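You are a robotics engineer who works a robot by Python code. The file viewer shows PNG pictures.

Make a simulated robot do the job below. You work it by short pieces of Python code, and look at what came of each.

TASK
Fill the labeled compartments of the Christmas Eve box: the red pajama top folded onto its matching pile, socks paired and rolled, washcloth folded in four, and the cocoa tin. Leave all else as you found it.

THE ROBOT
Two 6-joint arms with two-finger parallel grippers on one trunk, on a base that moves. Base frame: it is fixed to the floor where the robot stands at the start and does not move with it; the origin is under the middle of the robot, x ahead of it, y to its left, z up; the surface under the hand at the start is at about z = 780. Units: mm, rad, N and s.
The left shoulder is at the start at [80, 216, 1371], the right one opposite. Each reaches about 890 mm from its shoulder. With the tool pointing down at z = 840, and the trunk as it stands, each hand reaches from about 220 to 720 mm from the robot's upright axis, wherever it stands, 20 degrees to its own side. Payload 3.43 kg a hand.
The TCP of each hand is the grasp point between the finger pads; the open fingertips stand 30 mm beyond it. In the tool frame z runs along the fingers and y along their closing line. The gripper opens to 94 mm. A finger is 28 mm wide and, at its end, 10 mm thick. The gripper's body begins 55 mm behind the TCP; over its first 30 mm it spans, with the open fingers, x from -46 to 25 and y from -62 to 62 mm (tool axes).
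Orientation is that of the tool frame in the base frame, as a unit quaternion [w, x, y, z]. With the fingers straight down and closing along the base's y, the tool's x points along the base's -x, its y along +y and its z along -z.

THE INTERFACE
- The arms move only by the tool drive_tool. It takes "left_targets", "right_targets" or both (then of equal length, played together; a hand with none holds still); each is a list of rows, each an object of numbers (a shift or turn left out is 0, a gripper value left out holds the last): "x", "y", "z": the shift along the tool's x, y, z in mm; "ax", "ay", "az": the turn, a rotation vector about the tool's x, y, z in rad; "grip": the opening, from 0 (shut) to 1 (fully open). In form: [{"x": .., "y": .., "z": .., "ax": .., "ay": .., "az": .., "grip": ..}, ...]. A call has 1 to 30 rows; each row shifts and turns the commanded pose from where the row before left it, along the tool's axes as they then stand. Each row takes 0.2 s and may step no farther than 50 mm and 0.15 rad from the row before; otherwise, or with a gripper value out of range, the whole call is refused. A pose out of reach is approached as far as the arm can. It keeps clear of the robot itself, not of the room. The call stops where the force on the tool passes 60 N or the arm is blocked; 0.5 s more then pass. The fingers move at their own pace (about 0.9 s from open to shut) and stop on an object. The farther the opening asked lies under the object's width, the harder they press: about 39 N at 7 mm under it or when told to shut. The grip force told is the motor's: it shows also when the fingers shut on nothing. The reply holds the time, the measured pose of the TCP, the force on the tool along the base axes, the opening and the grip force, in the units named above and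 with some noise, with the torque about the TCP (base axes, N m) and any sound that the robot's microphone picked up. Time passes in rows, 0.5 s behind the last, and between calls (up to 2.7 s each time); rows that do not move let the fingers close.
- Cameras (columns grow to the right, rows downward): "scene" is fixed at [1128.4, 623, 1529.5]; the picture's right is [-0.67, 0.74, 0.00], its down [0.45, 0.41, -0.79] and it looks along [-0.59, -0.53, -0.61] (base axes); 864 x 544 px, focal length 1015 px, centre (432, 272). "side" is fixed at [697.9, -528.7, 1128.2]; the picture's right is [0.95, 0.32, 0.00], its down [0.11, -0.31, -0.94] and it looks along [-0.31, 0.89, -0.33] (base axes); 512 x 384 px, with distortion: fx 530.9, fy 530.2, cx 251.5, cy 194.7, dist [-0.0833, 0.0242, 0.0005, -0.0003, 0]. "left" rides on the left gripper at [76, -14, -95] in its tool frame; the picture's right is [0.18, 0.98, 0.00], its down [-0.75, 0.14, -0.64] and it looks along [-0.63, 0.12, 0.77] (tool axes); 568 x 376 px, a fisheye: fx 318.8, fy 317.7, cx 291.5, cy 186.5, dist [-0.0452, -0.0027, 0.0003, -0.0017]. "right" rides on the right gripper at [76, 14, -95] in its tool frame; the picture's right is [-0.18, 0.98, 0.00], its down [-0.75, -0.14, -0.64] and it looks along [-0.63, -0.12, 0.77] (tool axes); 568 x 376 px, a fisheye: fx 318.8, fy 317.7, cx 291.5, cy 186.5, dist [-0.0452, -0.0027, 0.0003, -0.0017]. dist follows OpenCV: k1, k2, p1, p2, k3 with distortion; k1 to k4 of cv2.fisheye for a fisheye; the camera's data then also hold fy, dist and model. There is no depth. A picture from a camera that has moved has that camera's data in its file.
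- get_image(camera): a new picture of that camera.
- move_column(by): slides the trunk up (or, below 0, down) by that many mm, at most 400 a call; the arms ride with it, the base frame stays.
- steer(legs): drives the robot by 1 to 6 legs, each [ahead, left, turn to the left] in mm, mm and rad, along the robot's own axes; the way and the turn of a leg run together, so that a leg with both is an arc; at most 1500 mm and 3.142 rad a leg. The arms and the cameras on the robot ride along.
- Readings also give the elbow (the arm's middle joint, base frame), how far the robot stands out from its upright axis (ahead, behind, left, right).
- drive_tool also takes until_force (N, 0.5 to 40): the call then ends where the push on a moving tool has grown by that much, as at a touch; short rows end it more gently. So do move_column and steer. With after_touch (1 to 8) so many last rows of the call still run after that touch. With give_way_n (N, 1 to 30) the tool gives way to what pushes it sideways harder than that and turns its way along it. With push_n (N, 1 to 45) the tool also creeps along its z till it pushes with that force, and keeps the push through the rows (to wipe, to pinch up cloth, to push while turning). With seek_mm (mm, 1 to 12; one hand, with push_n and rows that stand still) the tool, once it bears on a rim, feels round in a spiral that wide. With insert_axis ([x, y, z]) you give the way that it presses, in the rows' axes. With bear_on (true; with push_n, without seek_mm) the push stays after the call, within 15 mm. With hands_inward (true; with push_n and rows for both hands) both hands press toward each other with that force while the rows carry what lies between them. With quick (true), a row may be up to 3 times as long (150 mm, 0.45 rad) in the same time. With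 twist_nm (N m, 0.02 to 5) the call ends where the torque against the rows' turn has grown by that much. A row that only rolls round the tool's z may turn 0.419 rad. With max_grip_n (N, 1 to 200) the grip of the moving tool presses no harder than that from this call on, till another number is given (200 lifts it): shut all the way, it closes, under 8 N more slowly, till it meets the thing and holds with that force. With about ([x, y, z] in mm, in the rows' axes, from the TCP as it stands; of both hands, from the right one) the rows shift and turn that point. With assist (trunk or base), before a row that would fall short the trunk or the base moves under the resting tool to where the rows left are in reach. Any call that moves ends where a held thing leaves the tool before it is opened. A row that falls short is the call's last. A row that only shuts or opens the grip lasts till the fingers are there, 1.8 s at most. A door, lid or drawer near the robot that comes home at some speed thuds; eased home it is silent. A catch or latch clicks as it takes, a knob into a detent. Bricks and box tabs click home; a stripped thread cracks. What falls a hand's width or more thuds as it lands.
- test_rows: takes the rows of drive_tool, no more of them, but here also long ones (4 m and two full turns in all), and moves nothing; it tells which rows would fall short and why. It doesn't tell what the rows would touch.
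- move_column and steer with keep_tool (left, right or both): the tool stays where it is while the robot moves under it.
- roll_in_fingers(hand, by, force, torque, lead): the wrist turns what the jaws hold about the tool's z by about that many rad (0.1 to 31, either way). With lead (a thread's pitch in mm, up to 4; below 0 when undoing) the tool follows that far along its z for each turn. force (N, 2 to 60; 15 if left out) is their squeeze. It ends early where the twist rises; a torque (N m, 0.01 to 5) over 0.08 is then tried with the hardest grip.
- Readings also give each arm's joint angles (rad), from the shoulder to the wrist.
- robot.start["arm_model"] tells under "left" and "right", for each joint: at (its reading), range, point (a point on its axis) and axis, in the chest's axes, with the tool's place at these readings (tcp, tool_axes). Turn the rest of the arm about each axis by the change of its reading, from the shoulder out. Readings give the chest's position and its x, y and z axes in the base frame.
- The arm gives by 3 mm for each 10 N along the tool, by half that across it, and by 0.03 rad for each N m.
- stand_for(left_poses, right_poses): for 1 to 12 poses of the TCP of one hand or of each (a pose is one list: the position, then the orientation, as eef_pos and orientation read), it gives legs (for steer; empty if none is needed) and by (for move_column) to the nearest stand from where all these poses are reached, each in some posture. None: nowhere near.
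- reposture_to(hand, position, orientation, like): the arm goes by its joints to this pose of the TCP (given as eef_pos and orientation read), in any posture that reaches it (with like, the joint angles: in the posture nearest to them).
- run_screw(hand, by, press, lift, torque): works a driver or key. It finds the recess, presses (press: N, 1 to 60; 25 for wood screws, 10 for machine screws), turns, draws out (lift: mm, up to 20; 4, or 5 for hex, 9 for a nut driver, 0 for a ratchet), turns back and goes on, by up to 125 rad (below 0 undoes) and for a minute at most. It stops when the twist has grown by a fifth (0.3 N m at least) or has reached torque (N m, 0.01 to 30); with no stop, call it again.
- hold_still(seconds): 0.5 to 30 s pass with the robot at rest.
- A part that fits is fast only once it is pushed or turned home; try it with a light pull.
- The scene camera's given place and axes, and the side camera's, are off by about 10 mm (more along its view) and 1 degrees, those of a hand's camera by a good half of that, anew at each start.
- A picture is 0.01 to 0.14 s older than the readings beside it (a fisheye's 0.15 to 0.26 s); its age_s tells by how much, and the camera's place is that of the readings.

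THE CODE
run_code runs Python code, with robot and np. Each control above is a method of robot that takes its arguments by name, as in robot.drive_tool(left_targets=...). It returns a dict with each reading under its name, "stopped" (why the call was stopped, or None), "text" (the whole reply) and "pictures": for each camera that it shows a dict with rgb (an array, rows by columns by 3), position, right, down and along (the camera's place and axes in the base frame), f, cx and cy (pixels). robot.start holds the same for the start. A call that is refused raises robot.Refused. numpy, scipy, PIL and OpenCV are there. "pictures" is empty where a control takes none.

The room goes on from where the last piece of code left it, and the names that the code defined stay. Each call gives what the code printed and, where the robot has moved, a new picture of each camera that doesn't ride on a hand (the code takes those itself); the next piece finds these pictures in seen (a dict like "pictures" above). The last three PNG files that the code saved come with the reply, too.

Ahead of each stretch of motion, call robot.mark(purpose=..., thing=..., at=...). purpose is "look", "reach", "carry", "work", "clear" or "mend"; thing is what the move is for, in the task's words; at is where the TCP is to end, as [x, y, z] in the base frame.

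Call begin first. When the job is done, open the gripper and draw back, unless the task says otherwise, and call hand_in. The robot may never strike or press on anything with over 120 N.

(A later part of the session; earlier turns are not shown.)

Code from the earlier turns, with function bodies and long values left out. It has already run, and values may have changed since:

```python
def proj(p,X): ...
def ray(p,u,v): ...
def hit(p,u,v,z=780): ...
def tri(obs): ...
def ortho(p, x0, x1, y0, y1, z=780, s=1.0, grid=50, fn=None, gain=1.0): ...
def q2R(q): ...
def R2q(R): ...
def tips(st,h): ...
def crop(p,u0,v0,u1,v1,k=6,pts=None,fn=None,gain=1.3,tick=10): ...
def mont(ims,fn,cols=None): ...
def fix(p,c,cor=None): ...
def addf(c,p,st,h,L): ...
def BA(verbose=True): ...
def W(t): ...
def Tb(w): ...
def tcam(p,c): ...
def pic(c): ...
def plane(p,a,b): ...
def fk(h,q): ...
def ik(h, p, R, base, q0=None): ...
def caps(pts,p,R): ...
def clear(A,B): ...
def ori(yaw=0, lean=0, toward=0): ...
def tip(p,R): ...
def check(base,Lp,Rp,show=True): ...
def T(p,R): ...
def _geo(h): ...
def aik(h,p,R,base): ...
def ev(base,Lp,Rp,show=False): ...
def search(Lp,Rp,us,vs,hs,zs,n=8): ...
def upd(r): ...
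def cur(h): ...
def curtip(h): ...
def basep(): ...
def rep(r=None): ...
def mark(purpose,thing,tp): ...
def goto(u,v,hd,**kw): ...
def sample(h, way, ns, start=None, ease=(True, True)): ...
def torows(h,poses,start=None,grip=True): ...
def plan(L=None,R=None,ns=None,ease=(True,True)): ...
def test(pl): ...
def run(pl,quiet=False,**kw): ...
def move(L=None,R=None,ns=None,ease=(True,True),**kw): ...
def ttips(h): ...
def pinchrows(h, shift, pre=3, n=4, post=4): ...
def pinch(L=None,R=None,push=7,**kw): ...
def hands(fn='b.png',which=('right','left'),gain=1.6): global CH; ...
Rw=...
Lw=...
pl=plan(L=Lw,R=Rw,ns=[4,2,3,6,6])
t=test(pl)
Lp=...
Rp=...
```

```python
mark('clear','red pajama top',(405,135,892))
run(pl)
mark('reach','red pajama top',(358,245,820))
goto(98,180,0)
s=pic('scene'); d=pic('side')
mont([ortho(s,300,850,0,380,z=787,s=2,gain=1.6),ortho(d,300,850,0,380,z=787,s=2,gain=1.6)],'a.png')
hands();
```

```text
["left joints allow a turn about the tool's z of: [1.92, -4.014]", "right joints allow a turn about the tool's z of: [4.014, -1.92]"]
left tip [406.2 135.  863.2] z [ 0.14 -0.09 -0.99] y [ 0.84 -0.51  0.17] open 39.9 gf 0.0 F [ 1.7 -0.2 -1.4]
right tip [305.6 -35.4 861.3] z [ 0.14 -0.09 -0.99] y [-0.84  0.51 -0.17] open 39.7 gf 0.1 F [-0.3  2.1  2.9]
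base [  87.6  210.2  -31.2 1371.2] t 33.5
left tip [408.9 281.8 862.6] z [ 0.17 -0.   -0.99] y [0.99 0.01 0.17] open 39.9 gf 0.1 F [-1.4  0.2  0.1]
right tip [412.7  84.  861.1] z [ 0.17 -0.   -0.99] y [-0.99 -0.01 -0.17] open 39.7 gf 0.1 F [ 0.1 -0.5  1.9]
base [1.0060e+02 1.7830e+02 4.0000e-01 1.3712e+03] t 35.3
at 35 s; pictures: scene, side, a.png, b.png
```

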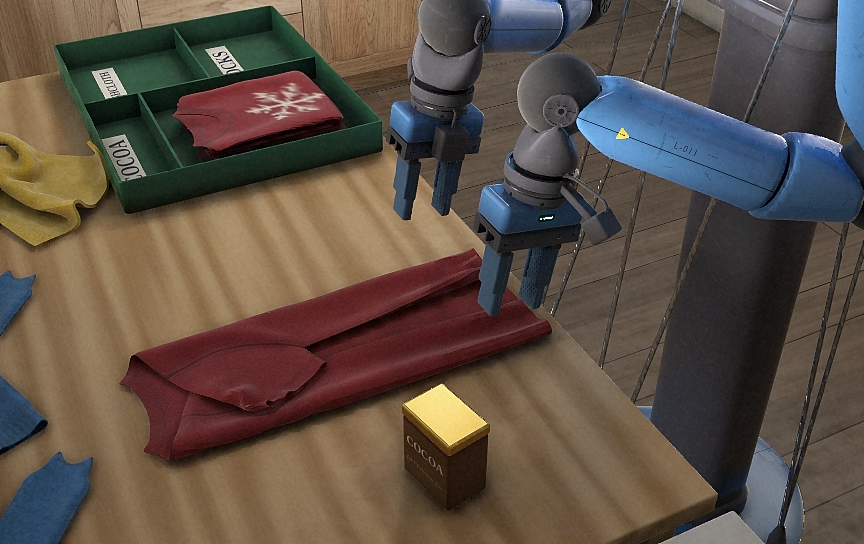

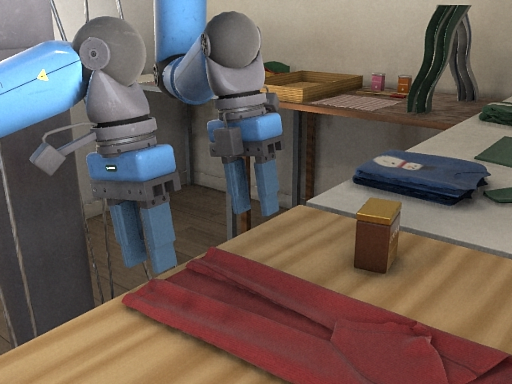

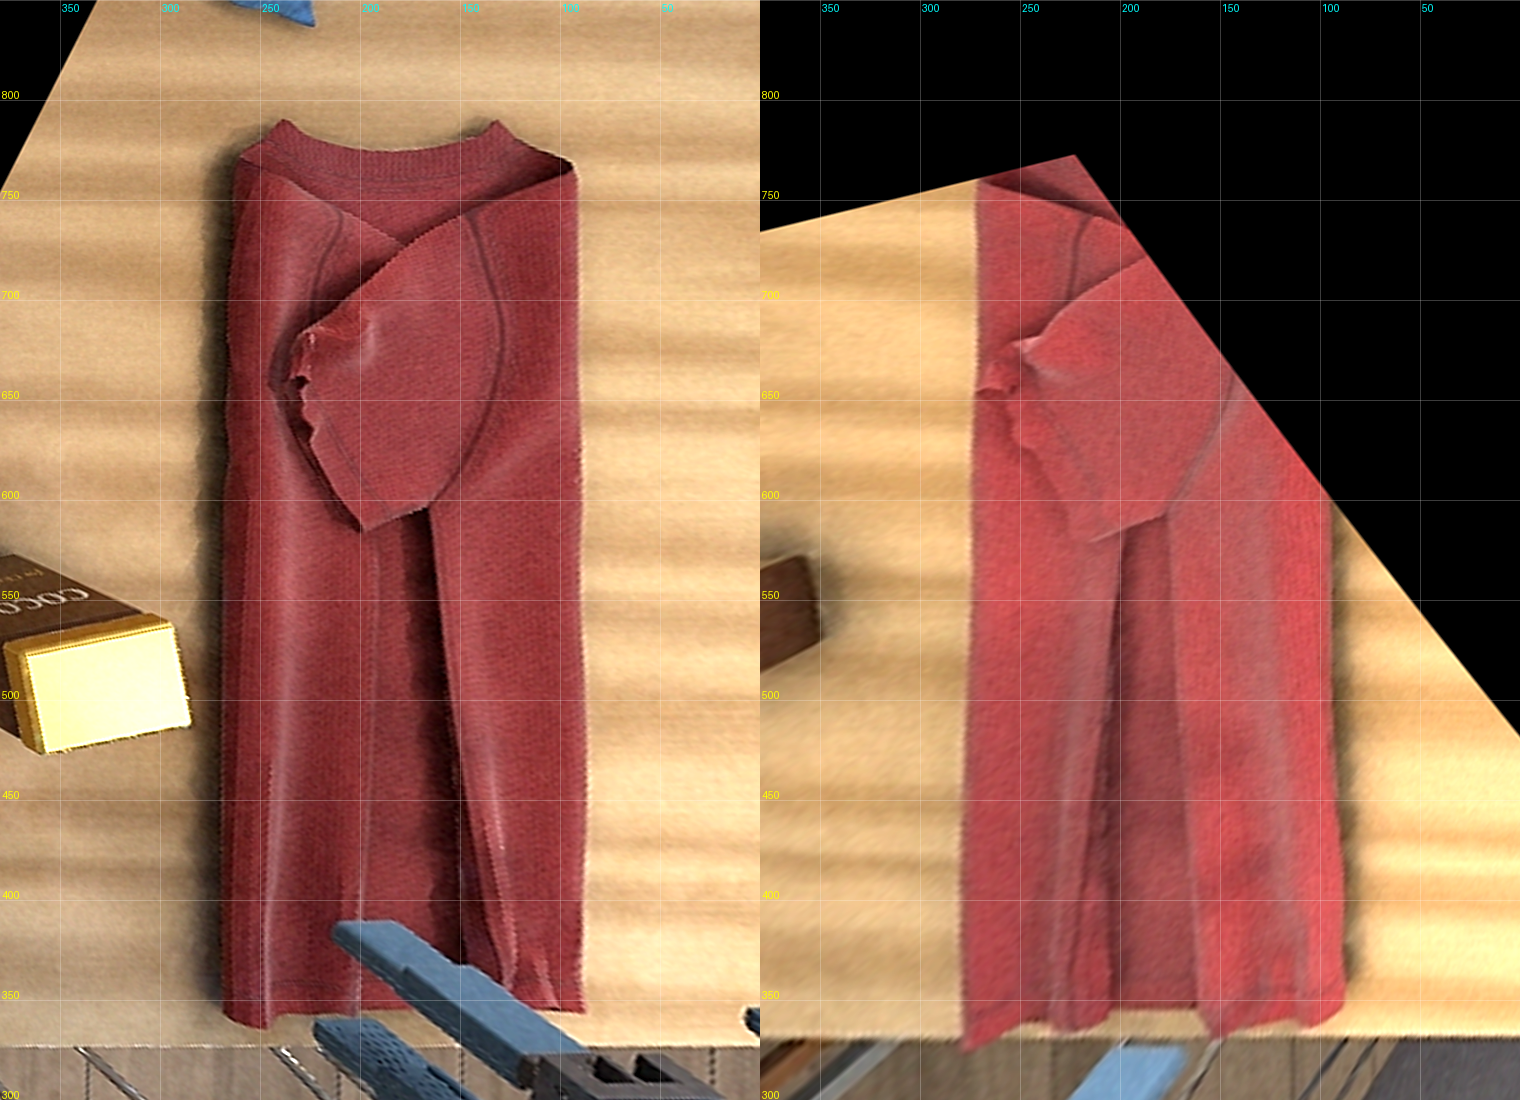

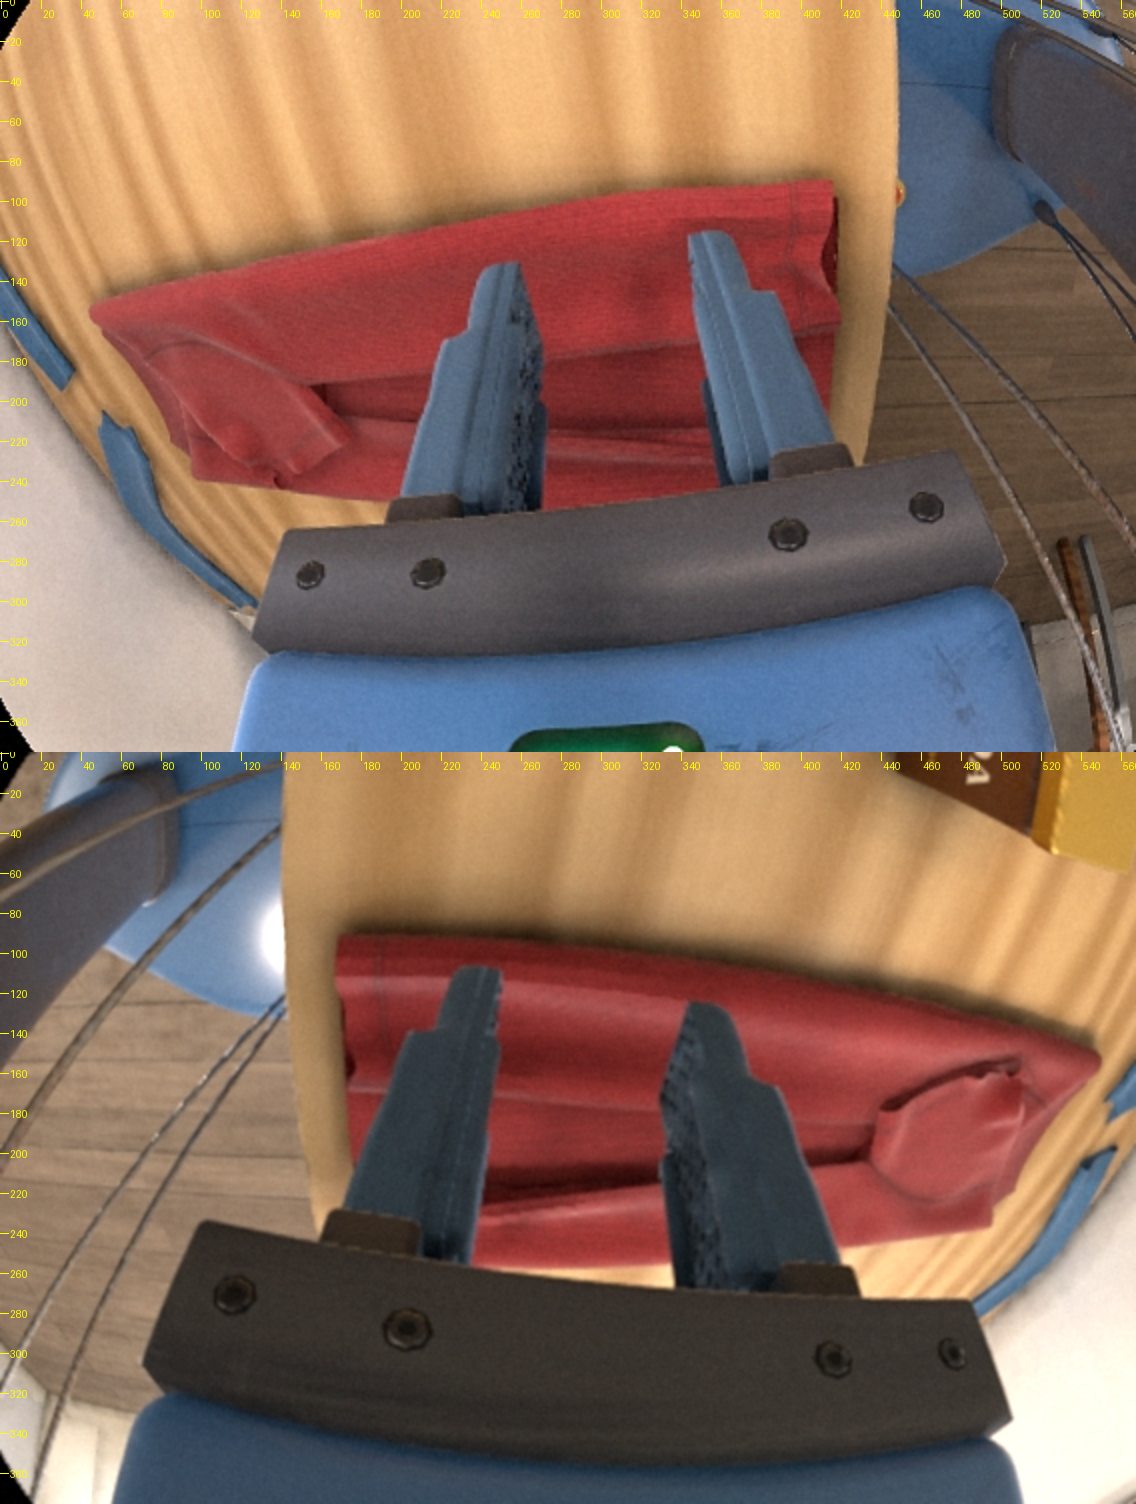

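```python
mark('reach','red pajama top',(355,247,822))
r=upd(robot.move_column(by=-40)); rep(r)
Lw=[((362,250,812),ori(-90,7,0),40),((357,247,792),ori(-90,7,0),40)]
Rw=[((362,108,812),ori(90,7,0),40),((357,111,792),ori(90,7,0),40)]
pl=plan(L=Lw,R=Rw,ns=[4,2]); t=test(pl)
if 'every row' in t:
    run(pl); hands()
```

```text
left tip [408.5 281.6 823.4] z [ 0.17 -0.   -0.99] y [0.99 0.01 0.17] open 39.9 gf 0.1 F [-1.8  0.2  0.8]
right tip [412.3  83.8 821.2] z [ 0.17 -0.   -0.99] y [-0.99 -0.01 -0.17] open 39.7 gf 0.1 F [-1.4  1.   2.4]
base [1.0070e+02 1.7830e+02 4.0000e-01 1.3317e+03] t 36.4
rows 6 model [ 0.21 36.  ]
every row is in reach
["left joints allow a turn about the tool's z of: [2.094, -3.665]", "right joints allow a turn about the tool's z of: [3.665, -2.094]"]
left tip [356.6 247.3 791.6] z [ 0.12  0.   -0.99] y [0.99 0.   0.12] open 40.0 gf 0.0 F [-0.6 -0.9 -0.2]
right tip [357.  111.  791.8] z [ 0.12 -0.   -0.99] y [-0.99  0.   -0.12] open 39.7 gf 0.0 F [0.8 0.6 1.6]
base [1.0070e+02 1.7830e+02 4.0000e-01 1.3317e+03] t 38.1
at 38 s; pictures: scene, side, b.png
```

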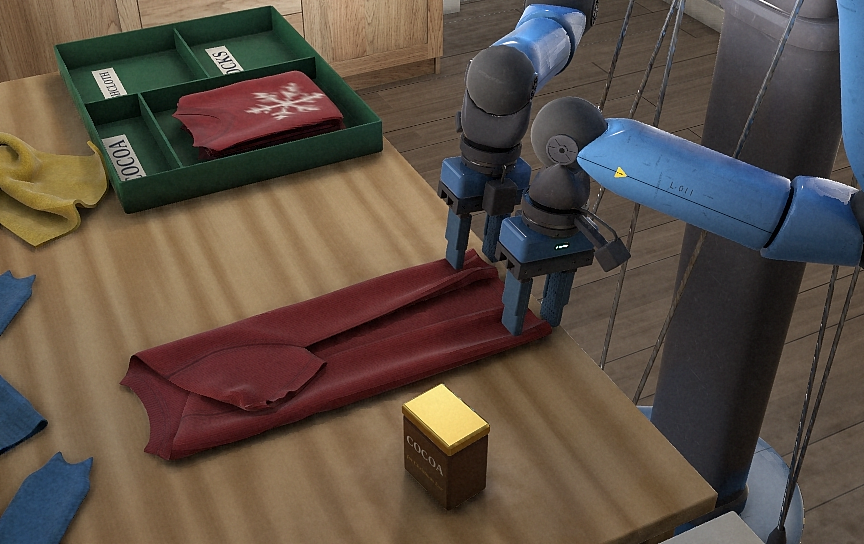

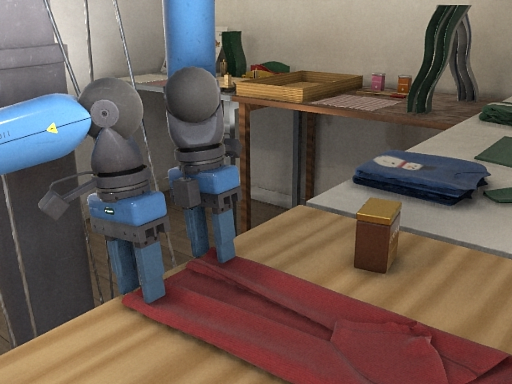

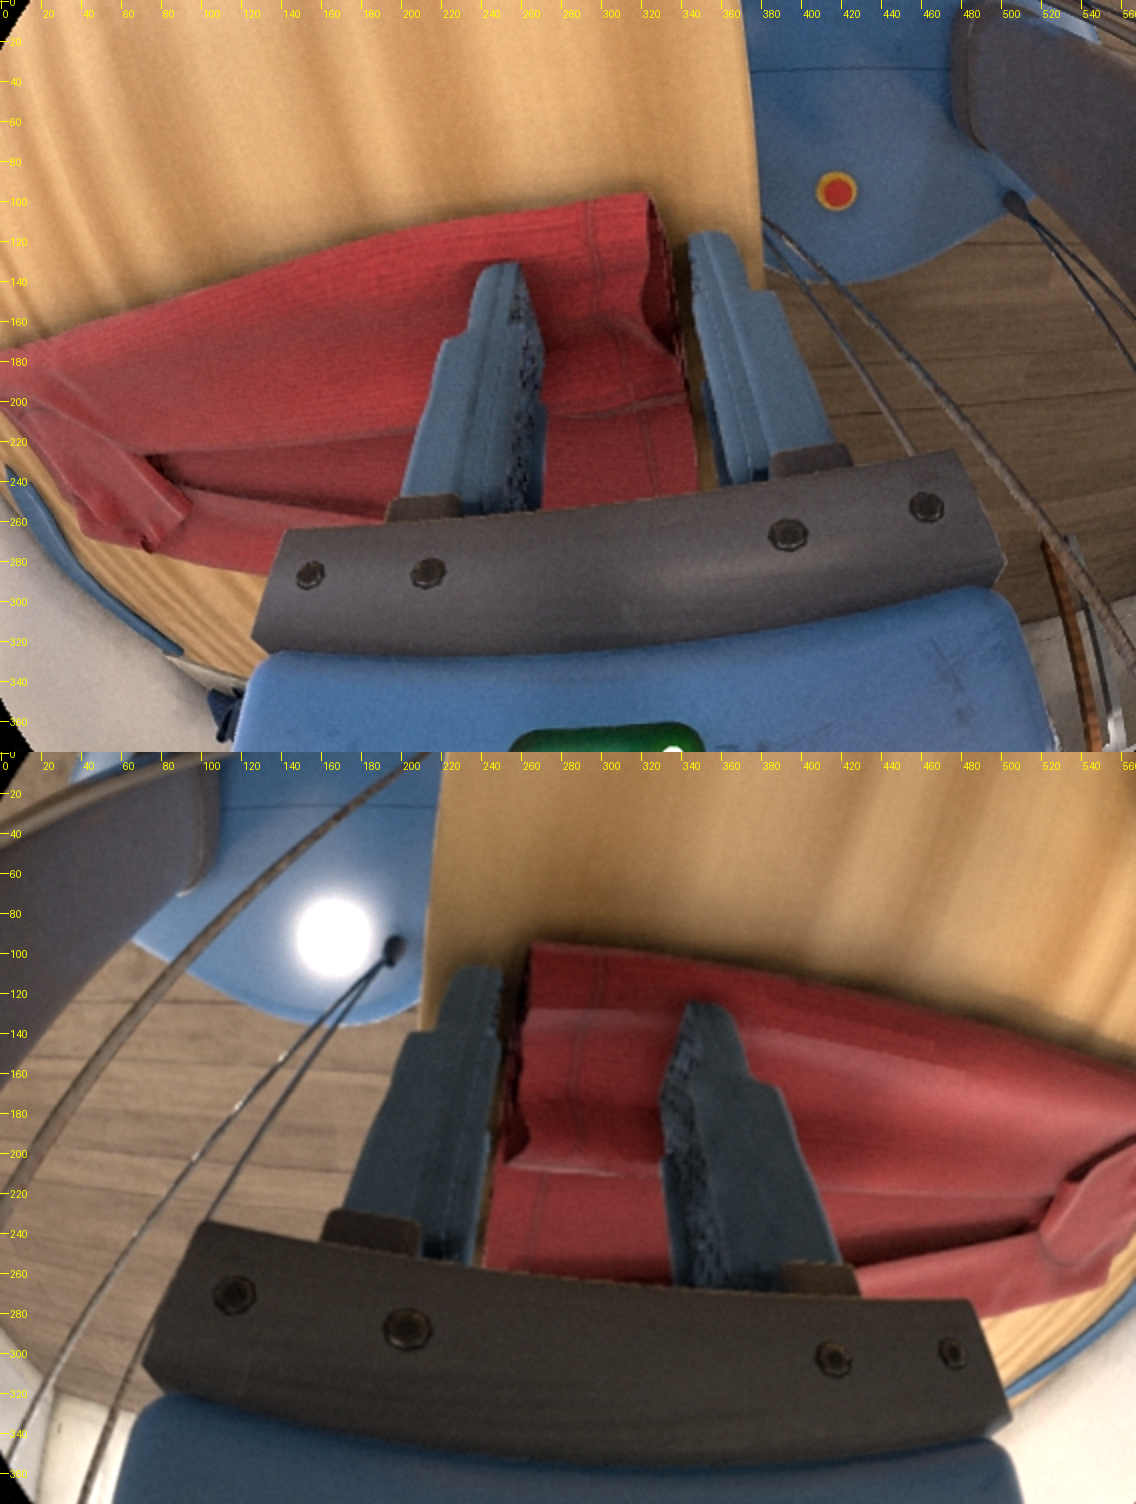

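```python
mark('work','red pajama top',(370,247,814))
move(L=[((356,247,785),ori(-90,7,0))],R=[((356,111,785),ori(90,7,0))],ns=[2])
pinch(L=(17,0,-1),R=(17,0,-1),pre=3,push=8)
hands();
```

```text
["left joints allow a turn about the tool's z of: [2.094, -3.665]", "right joints allow a turn about the tool's z of: [3.665, -2.094]"]
left tip [356.5 247.  785. ] z [ 0.12 -0.   -0.99] y [ 0.99 -0.01  0.12] open 40.0 gf 0.5 F [-0.8 -0.6  0.9]
right tip [355.7 110.4 785. ] z [ 0.12 -0.   -0.99] y [-0.99  0.   -0.12] open 39.7 gf 0.0 F [0.3 1.3 1.3]
base [1.0060e+02 1.7830e+02 4.0000e-01 1.3317e+03] t 38.9
["left joints allow a turn about the tool's z of: [2.094, -3.84]", "right joints allow a turn about the tool's z of: [3.84, -2.094]"]
left tip [373.3 246.3 783.7] z [ 0.13 -0.01 -0.99] y [ 0.99 -0.01  0.13] open 4.8 gf 38.9 F [-3.1 -0.9  8.9]
right tip [373.3 112.  784.4] z [ 0.13 -0.   -0.99] y [-0.99  0.   -0.13] open 4.5 gf 39.1 F [-2.4  2.   6. ]
base [1.0060e+02 1.7830e+02 4.0000e-01 1.3317e+03] t 41.4
at 42 s; pictures: scene, side, b.png
```

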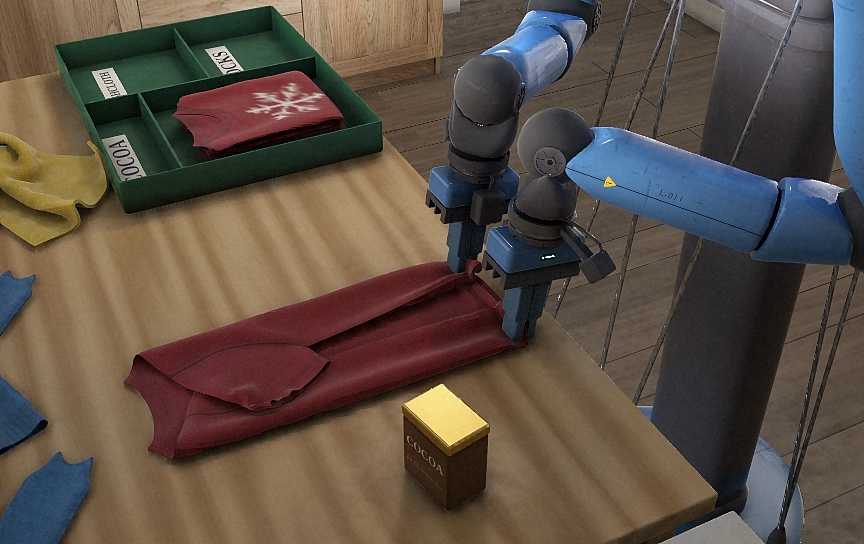

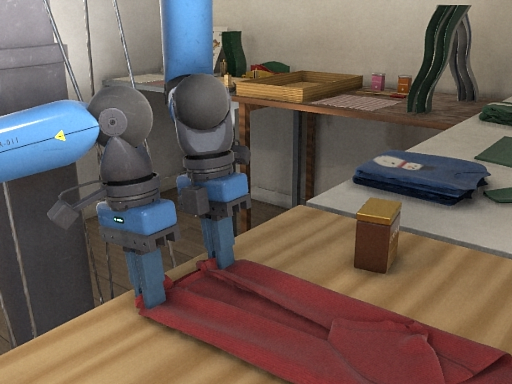

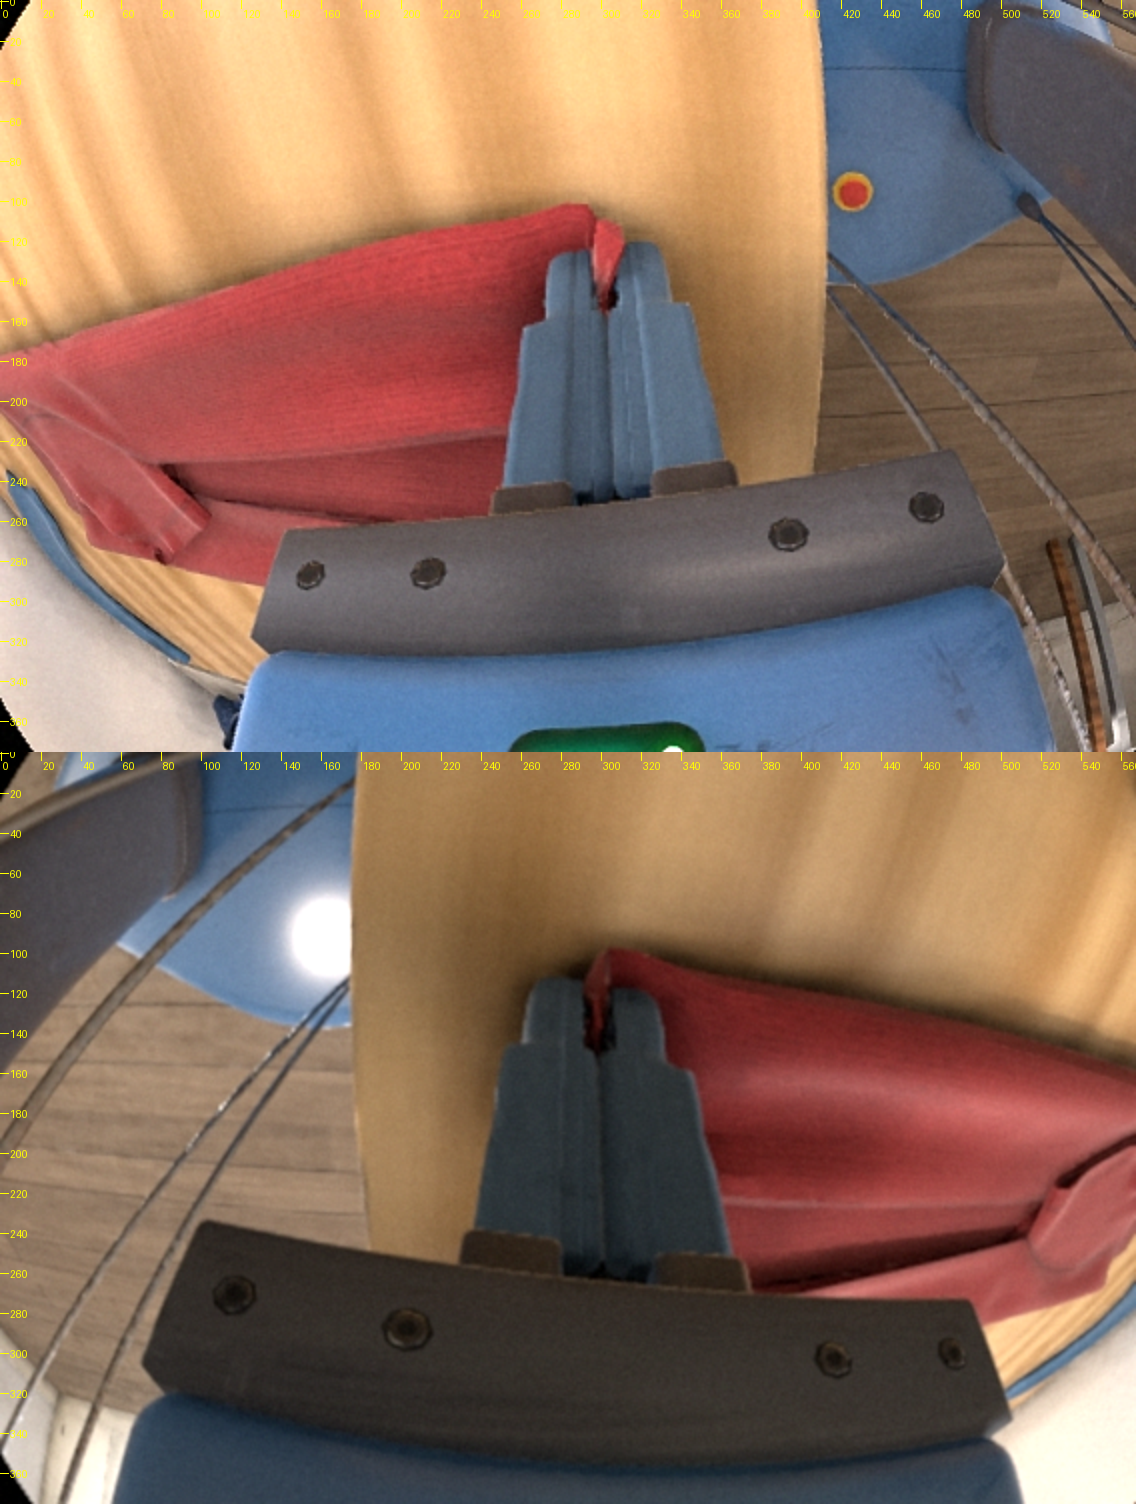

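```python
def arcway(v,yaw):
    return [((400,v,860),ori(yaw,18,0)),((470,v,925),ori(yaw,27,0)),((561,v,945),ori(yaw,27,0)),((670,v,900),ori(yaw,9,0)),((722,v+1,842),ori(yaw,2,180)),((735,v+1,812),ori(yaw,8,180))]
pl=plan(L=arcway(247,-90),R=arcway(112,90),ns=[4,4,3,4,3,3]); t=test(pl)
if 'every row' in t:
    mark('work','red pajama top',(735,248,842))
    run(pl); hands()
    s=pic('scene'); ortho(s,450,850,0,380,z=795,s=2,fn='a.png',gain=1.6)
```

```text
rows 21 model [ 0.07 35.  ]
every row is in reach
["left joints allow a turn about the tool's z of: [1.571, -4.189]", "right joints allow a turn about the tool's z of: [4.189, -1.571]"]
left tip [735.8 249.4 807.7] z [-0.14  0.   -0.99] y [ 0.99  0.   -0.14] open 4.4 gf 38.7 F [-0.6  0.4 -0.3]
right tip [735.5 113.6 807.8] z [-0.14 -0.   -0.99] y [-0.99 -0.    0.14] open 4.4 gf 38.6 F [0.2 1.2 1. ]
base [1.0060e+02 1.7840e+02 4.0000e-01 1.3317e+03] t 50.1
at 51 s; pictures: scene, side, b.png, a.png
```

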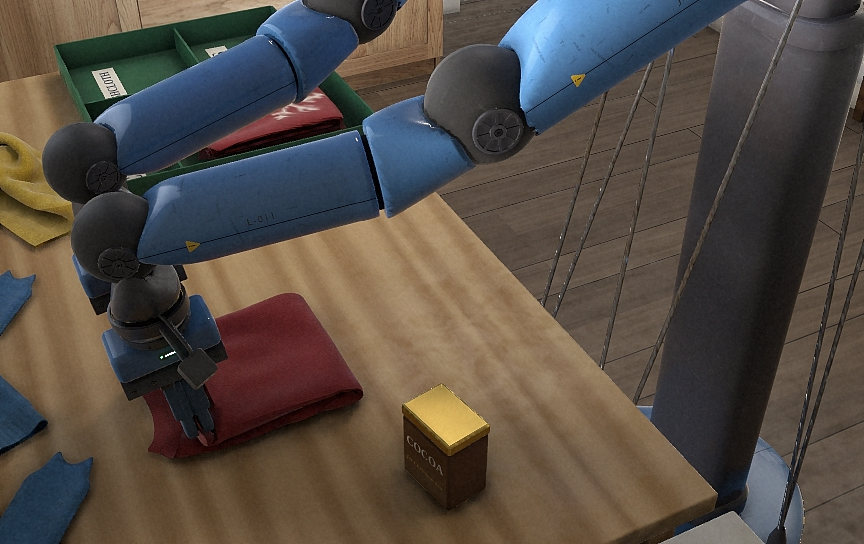

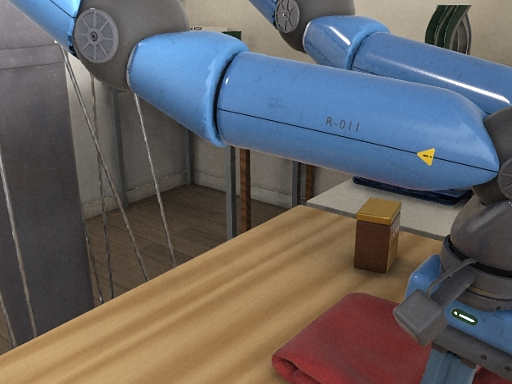

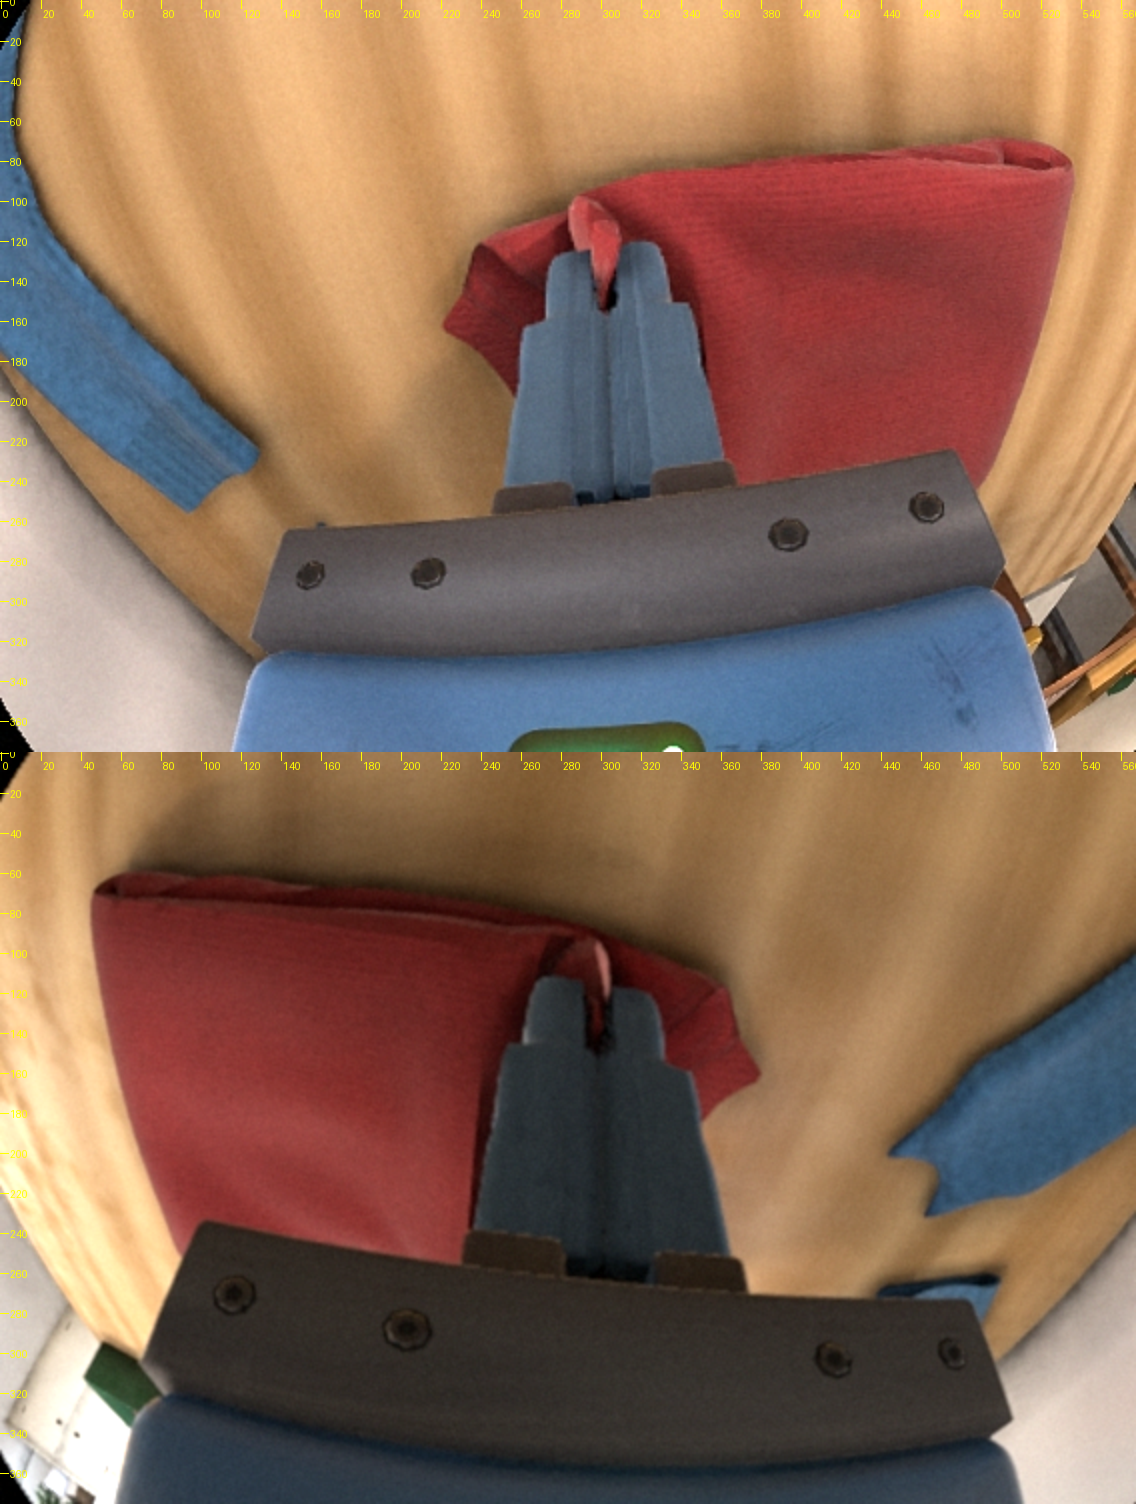

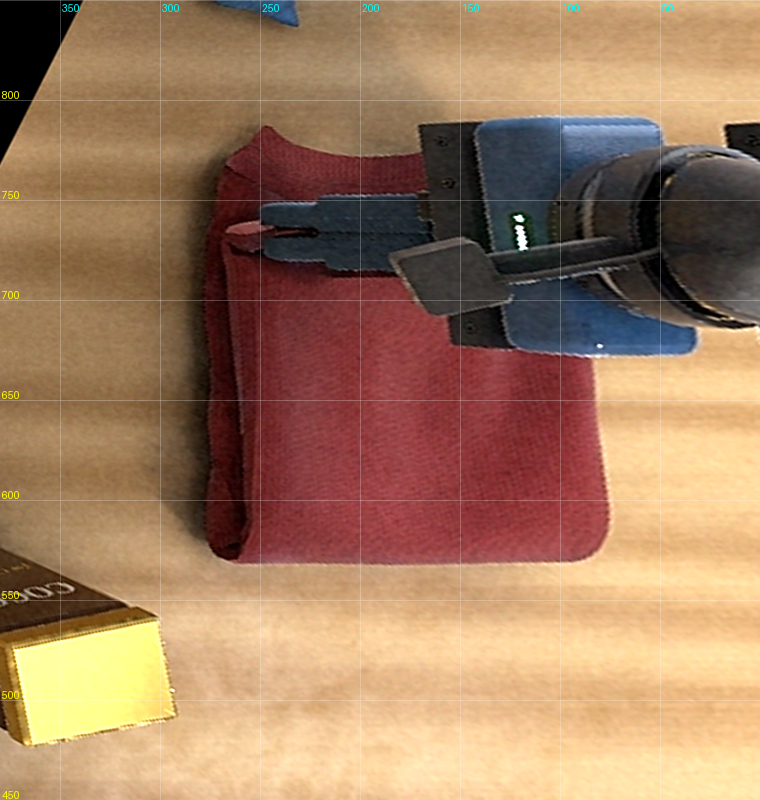

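```python
ortho(CH['left'],750,1000,100,550,z=783,s=2,fn='c.png',gain=1.5)
Lw=[((750,249,809),ori(-90,4,180),40),((775,249,816),ori(-90,4,0),40),((768,262,860),ori(-85,8,0),40),((640,310,905),ori(-60,14,0),44),((520,360,905),ori(-30,18,0),44),((500,370,905),ori(-25,18,0),44)]
Rw=[((750,113,809),ori(90,4,180),40),((775,113,816),ori(90,4,0),40),((765,116,855),ori(90,8,0),40),((650,150,865),ori(90,18,0),46),((585,178,835),ori(90,22,0),46),((581,180,815),ori(90,22,0),46)]
pl=plan(L=Lw,R=Rw,ns=[4,2,2,4,4,2]); t=test(pl)
if 'every row' in t:
    mark('clear','red pajama top',(570,180,843))
    run(pl); hands()
    s=pic('scene'); ortho(s,450,850,0,380,z=795,s=2,fn='a.png',gain=1.6)
```

```text
rows 18 model [ 0.08 34.26]
every row is in reach
["left joints allow a turn about the tool's z of: [2.618, -3.316]", "right joints allow a turn about the tool's z of: [4.014, -1.92]"]
left tip [499.5 369.9 905.1] z [ 0.31 -0.   -0.95] y [0.4  0.91 0.13] open 43.5 gf 0.1 F [-0.2  0.5  0.6]
right tip [580.4 179.9 814.9] z [ 0.37  0.   -0.93] y [-0.93  0.   -0.37] open 44.4 gf 0.0 F [-2.2 -0.2  1.1]
base [1.0060e+02 1.7830e+02 4.0000e-01 1.3317e+03] t 55.4
at 55 s; pictures: scene, side, c.png, b.png, a.png
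```

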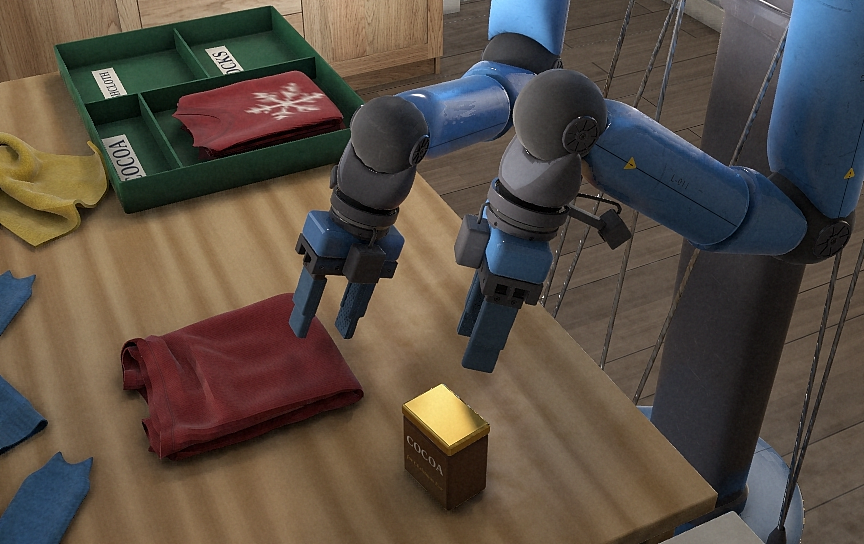

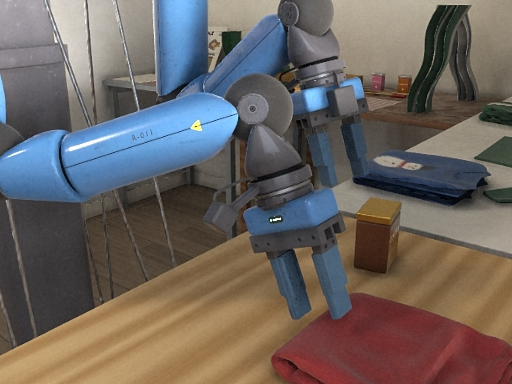

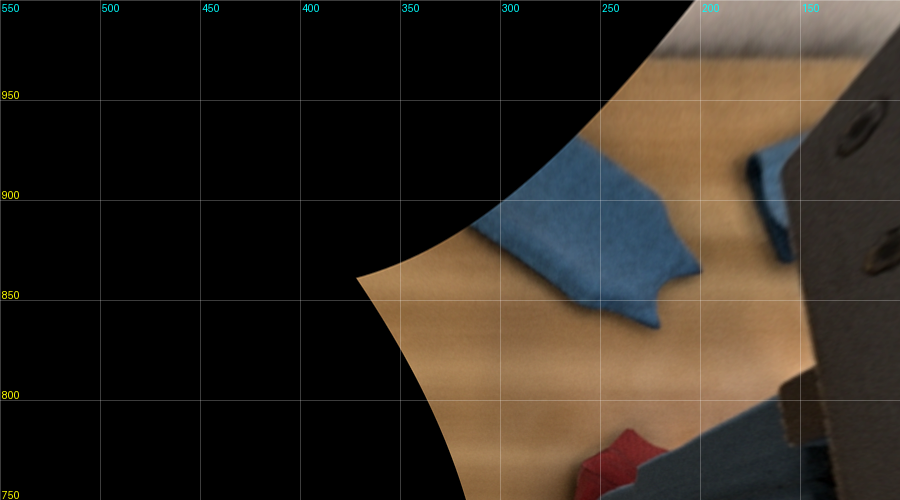

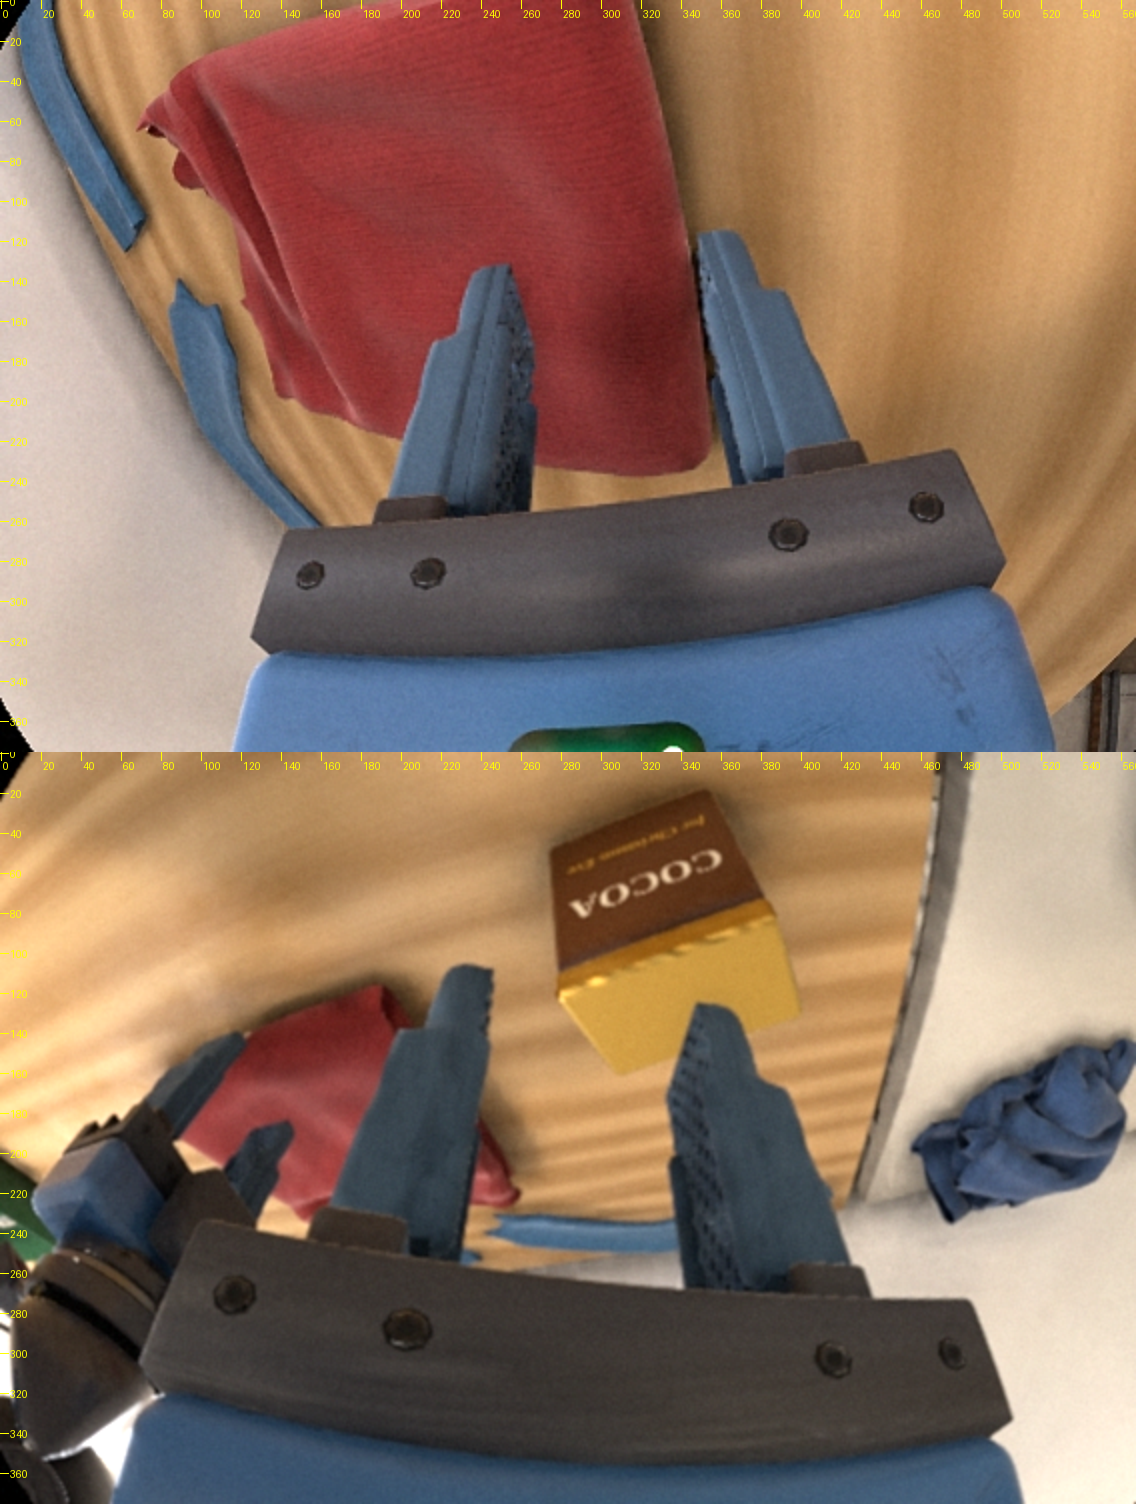

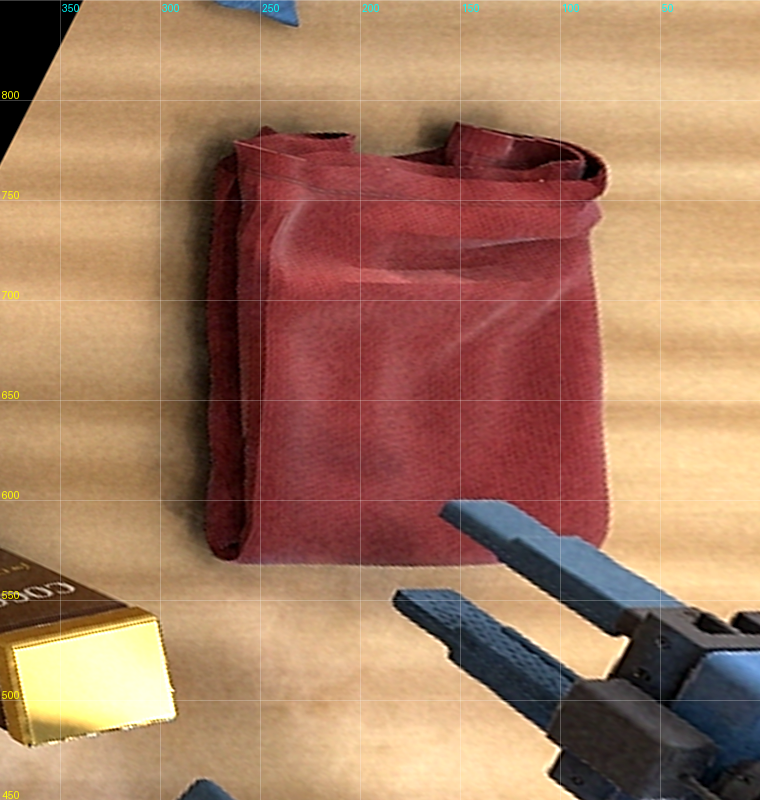

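```python
mark('work','red pajama top',(590,179,815))
Rg=ori(90,22,0)
move(R=[((583,179,791.8),Rg,46)],ns=[3])
pl=plan(R=[((600,179,787.5),Rg,0),((600,179,787.5),Rg,0)],ns=[6,3],ease=(False,False))
run(pl); hands(which=('right',));
crop(pic('side'),230,250,470,384,k=4,fn='a.png',tick=20,gain=1.6)
```

```text
["right joints allow a turn about the tool's z of: [3.84, -1.92]"]
left tip [499.6 369.7 905.1] z [ 0.31  0.   -0.95] y [0.4  0.91 0.13] open 43.5 gf 0.1 F [-0.2  0.7  0.2]
right tip [583.3 178.8 792.1] z [ 0.37  0.   -0.93] y [-0.93  0.   -0.37] open 44.3 gf 0.1 F [-0.5  0.6  4. ]
base [1.0060e+02 1.7830e+02 4.0000e-01 1.3317e+03] t 56.4
["right joints allow a turn about the tool's z of: [4.014, -1.92]"]
left tip [499.1 369.8 905.2] z [ 0.31  0.   -0.95] y [0.4  0.91 0.13] open 43.5 gf 0.1 F [-0.7  0.2 -0.9]
right tip [600.2 178.9 789.9] z [ 0.38 -0.   -0.93] y [-0.93  0.   -0.38] open 7.2 gf 36.1 F [-2.3 -0.   7.9]
base [1.0060e+02 1.7830e+02 4.0000e-01 1.3317e+03] t 58.7
at 59 s; pictures: scene, side, b.png, a.png
```

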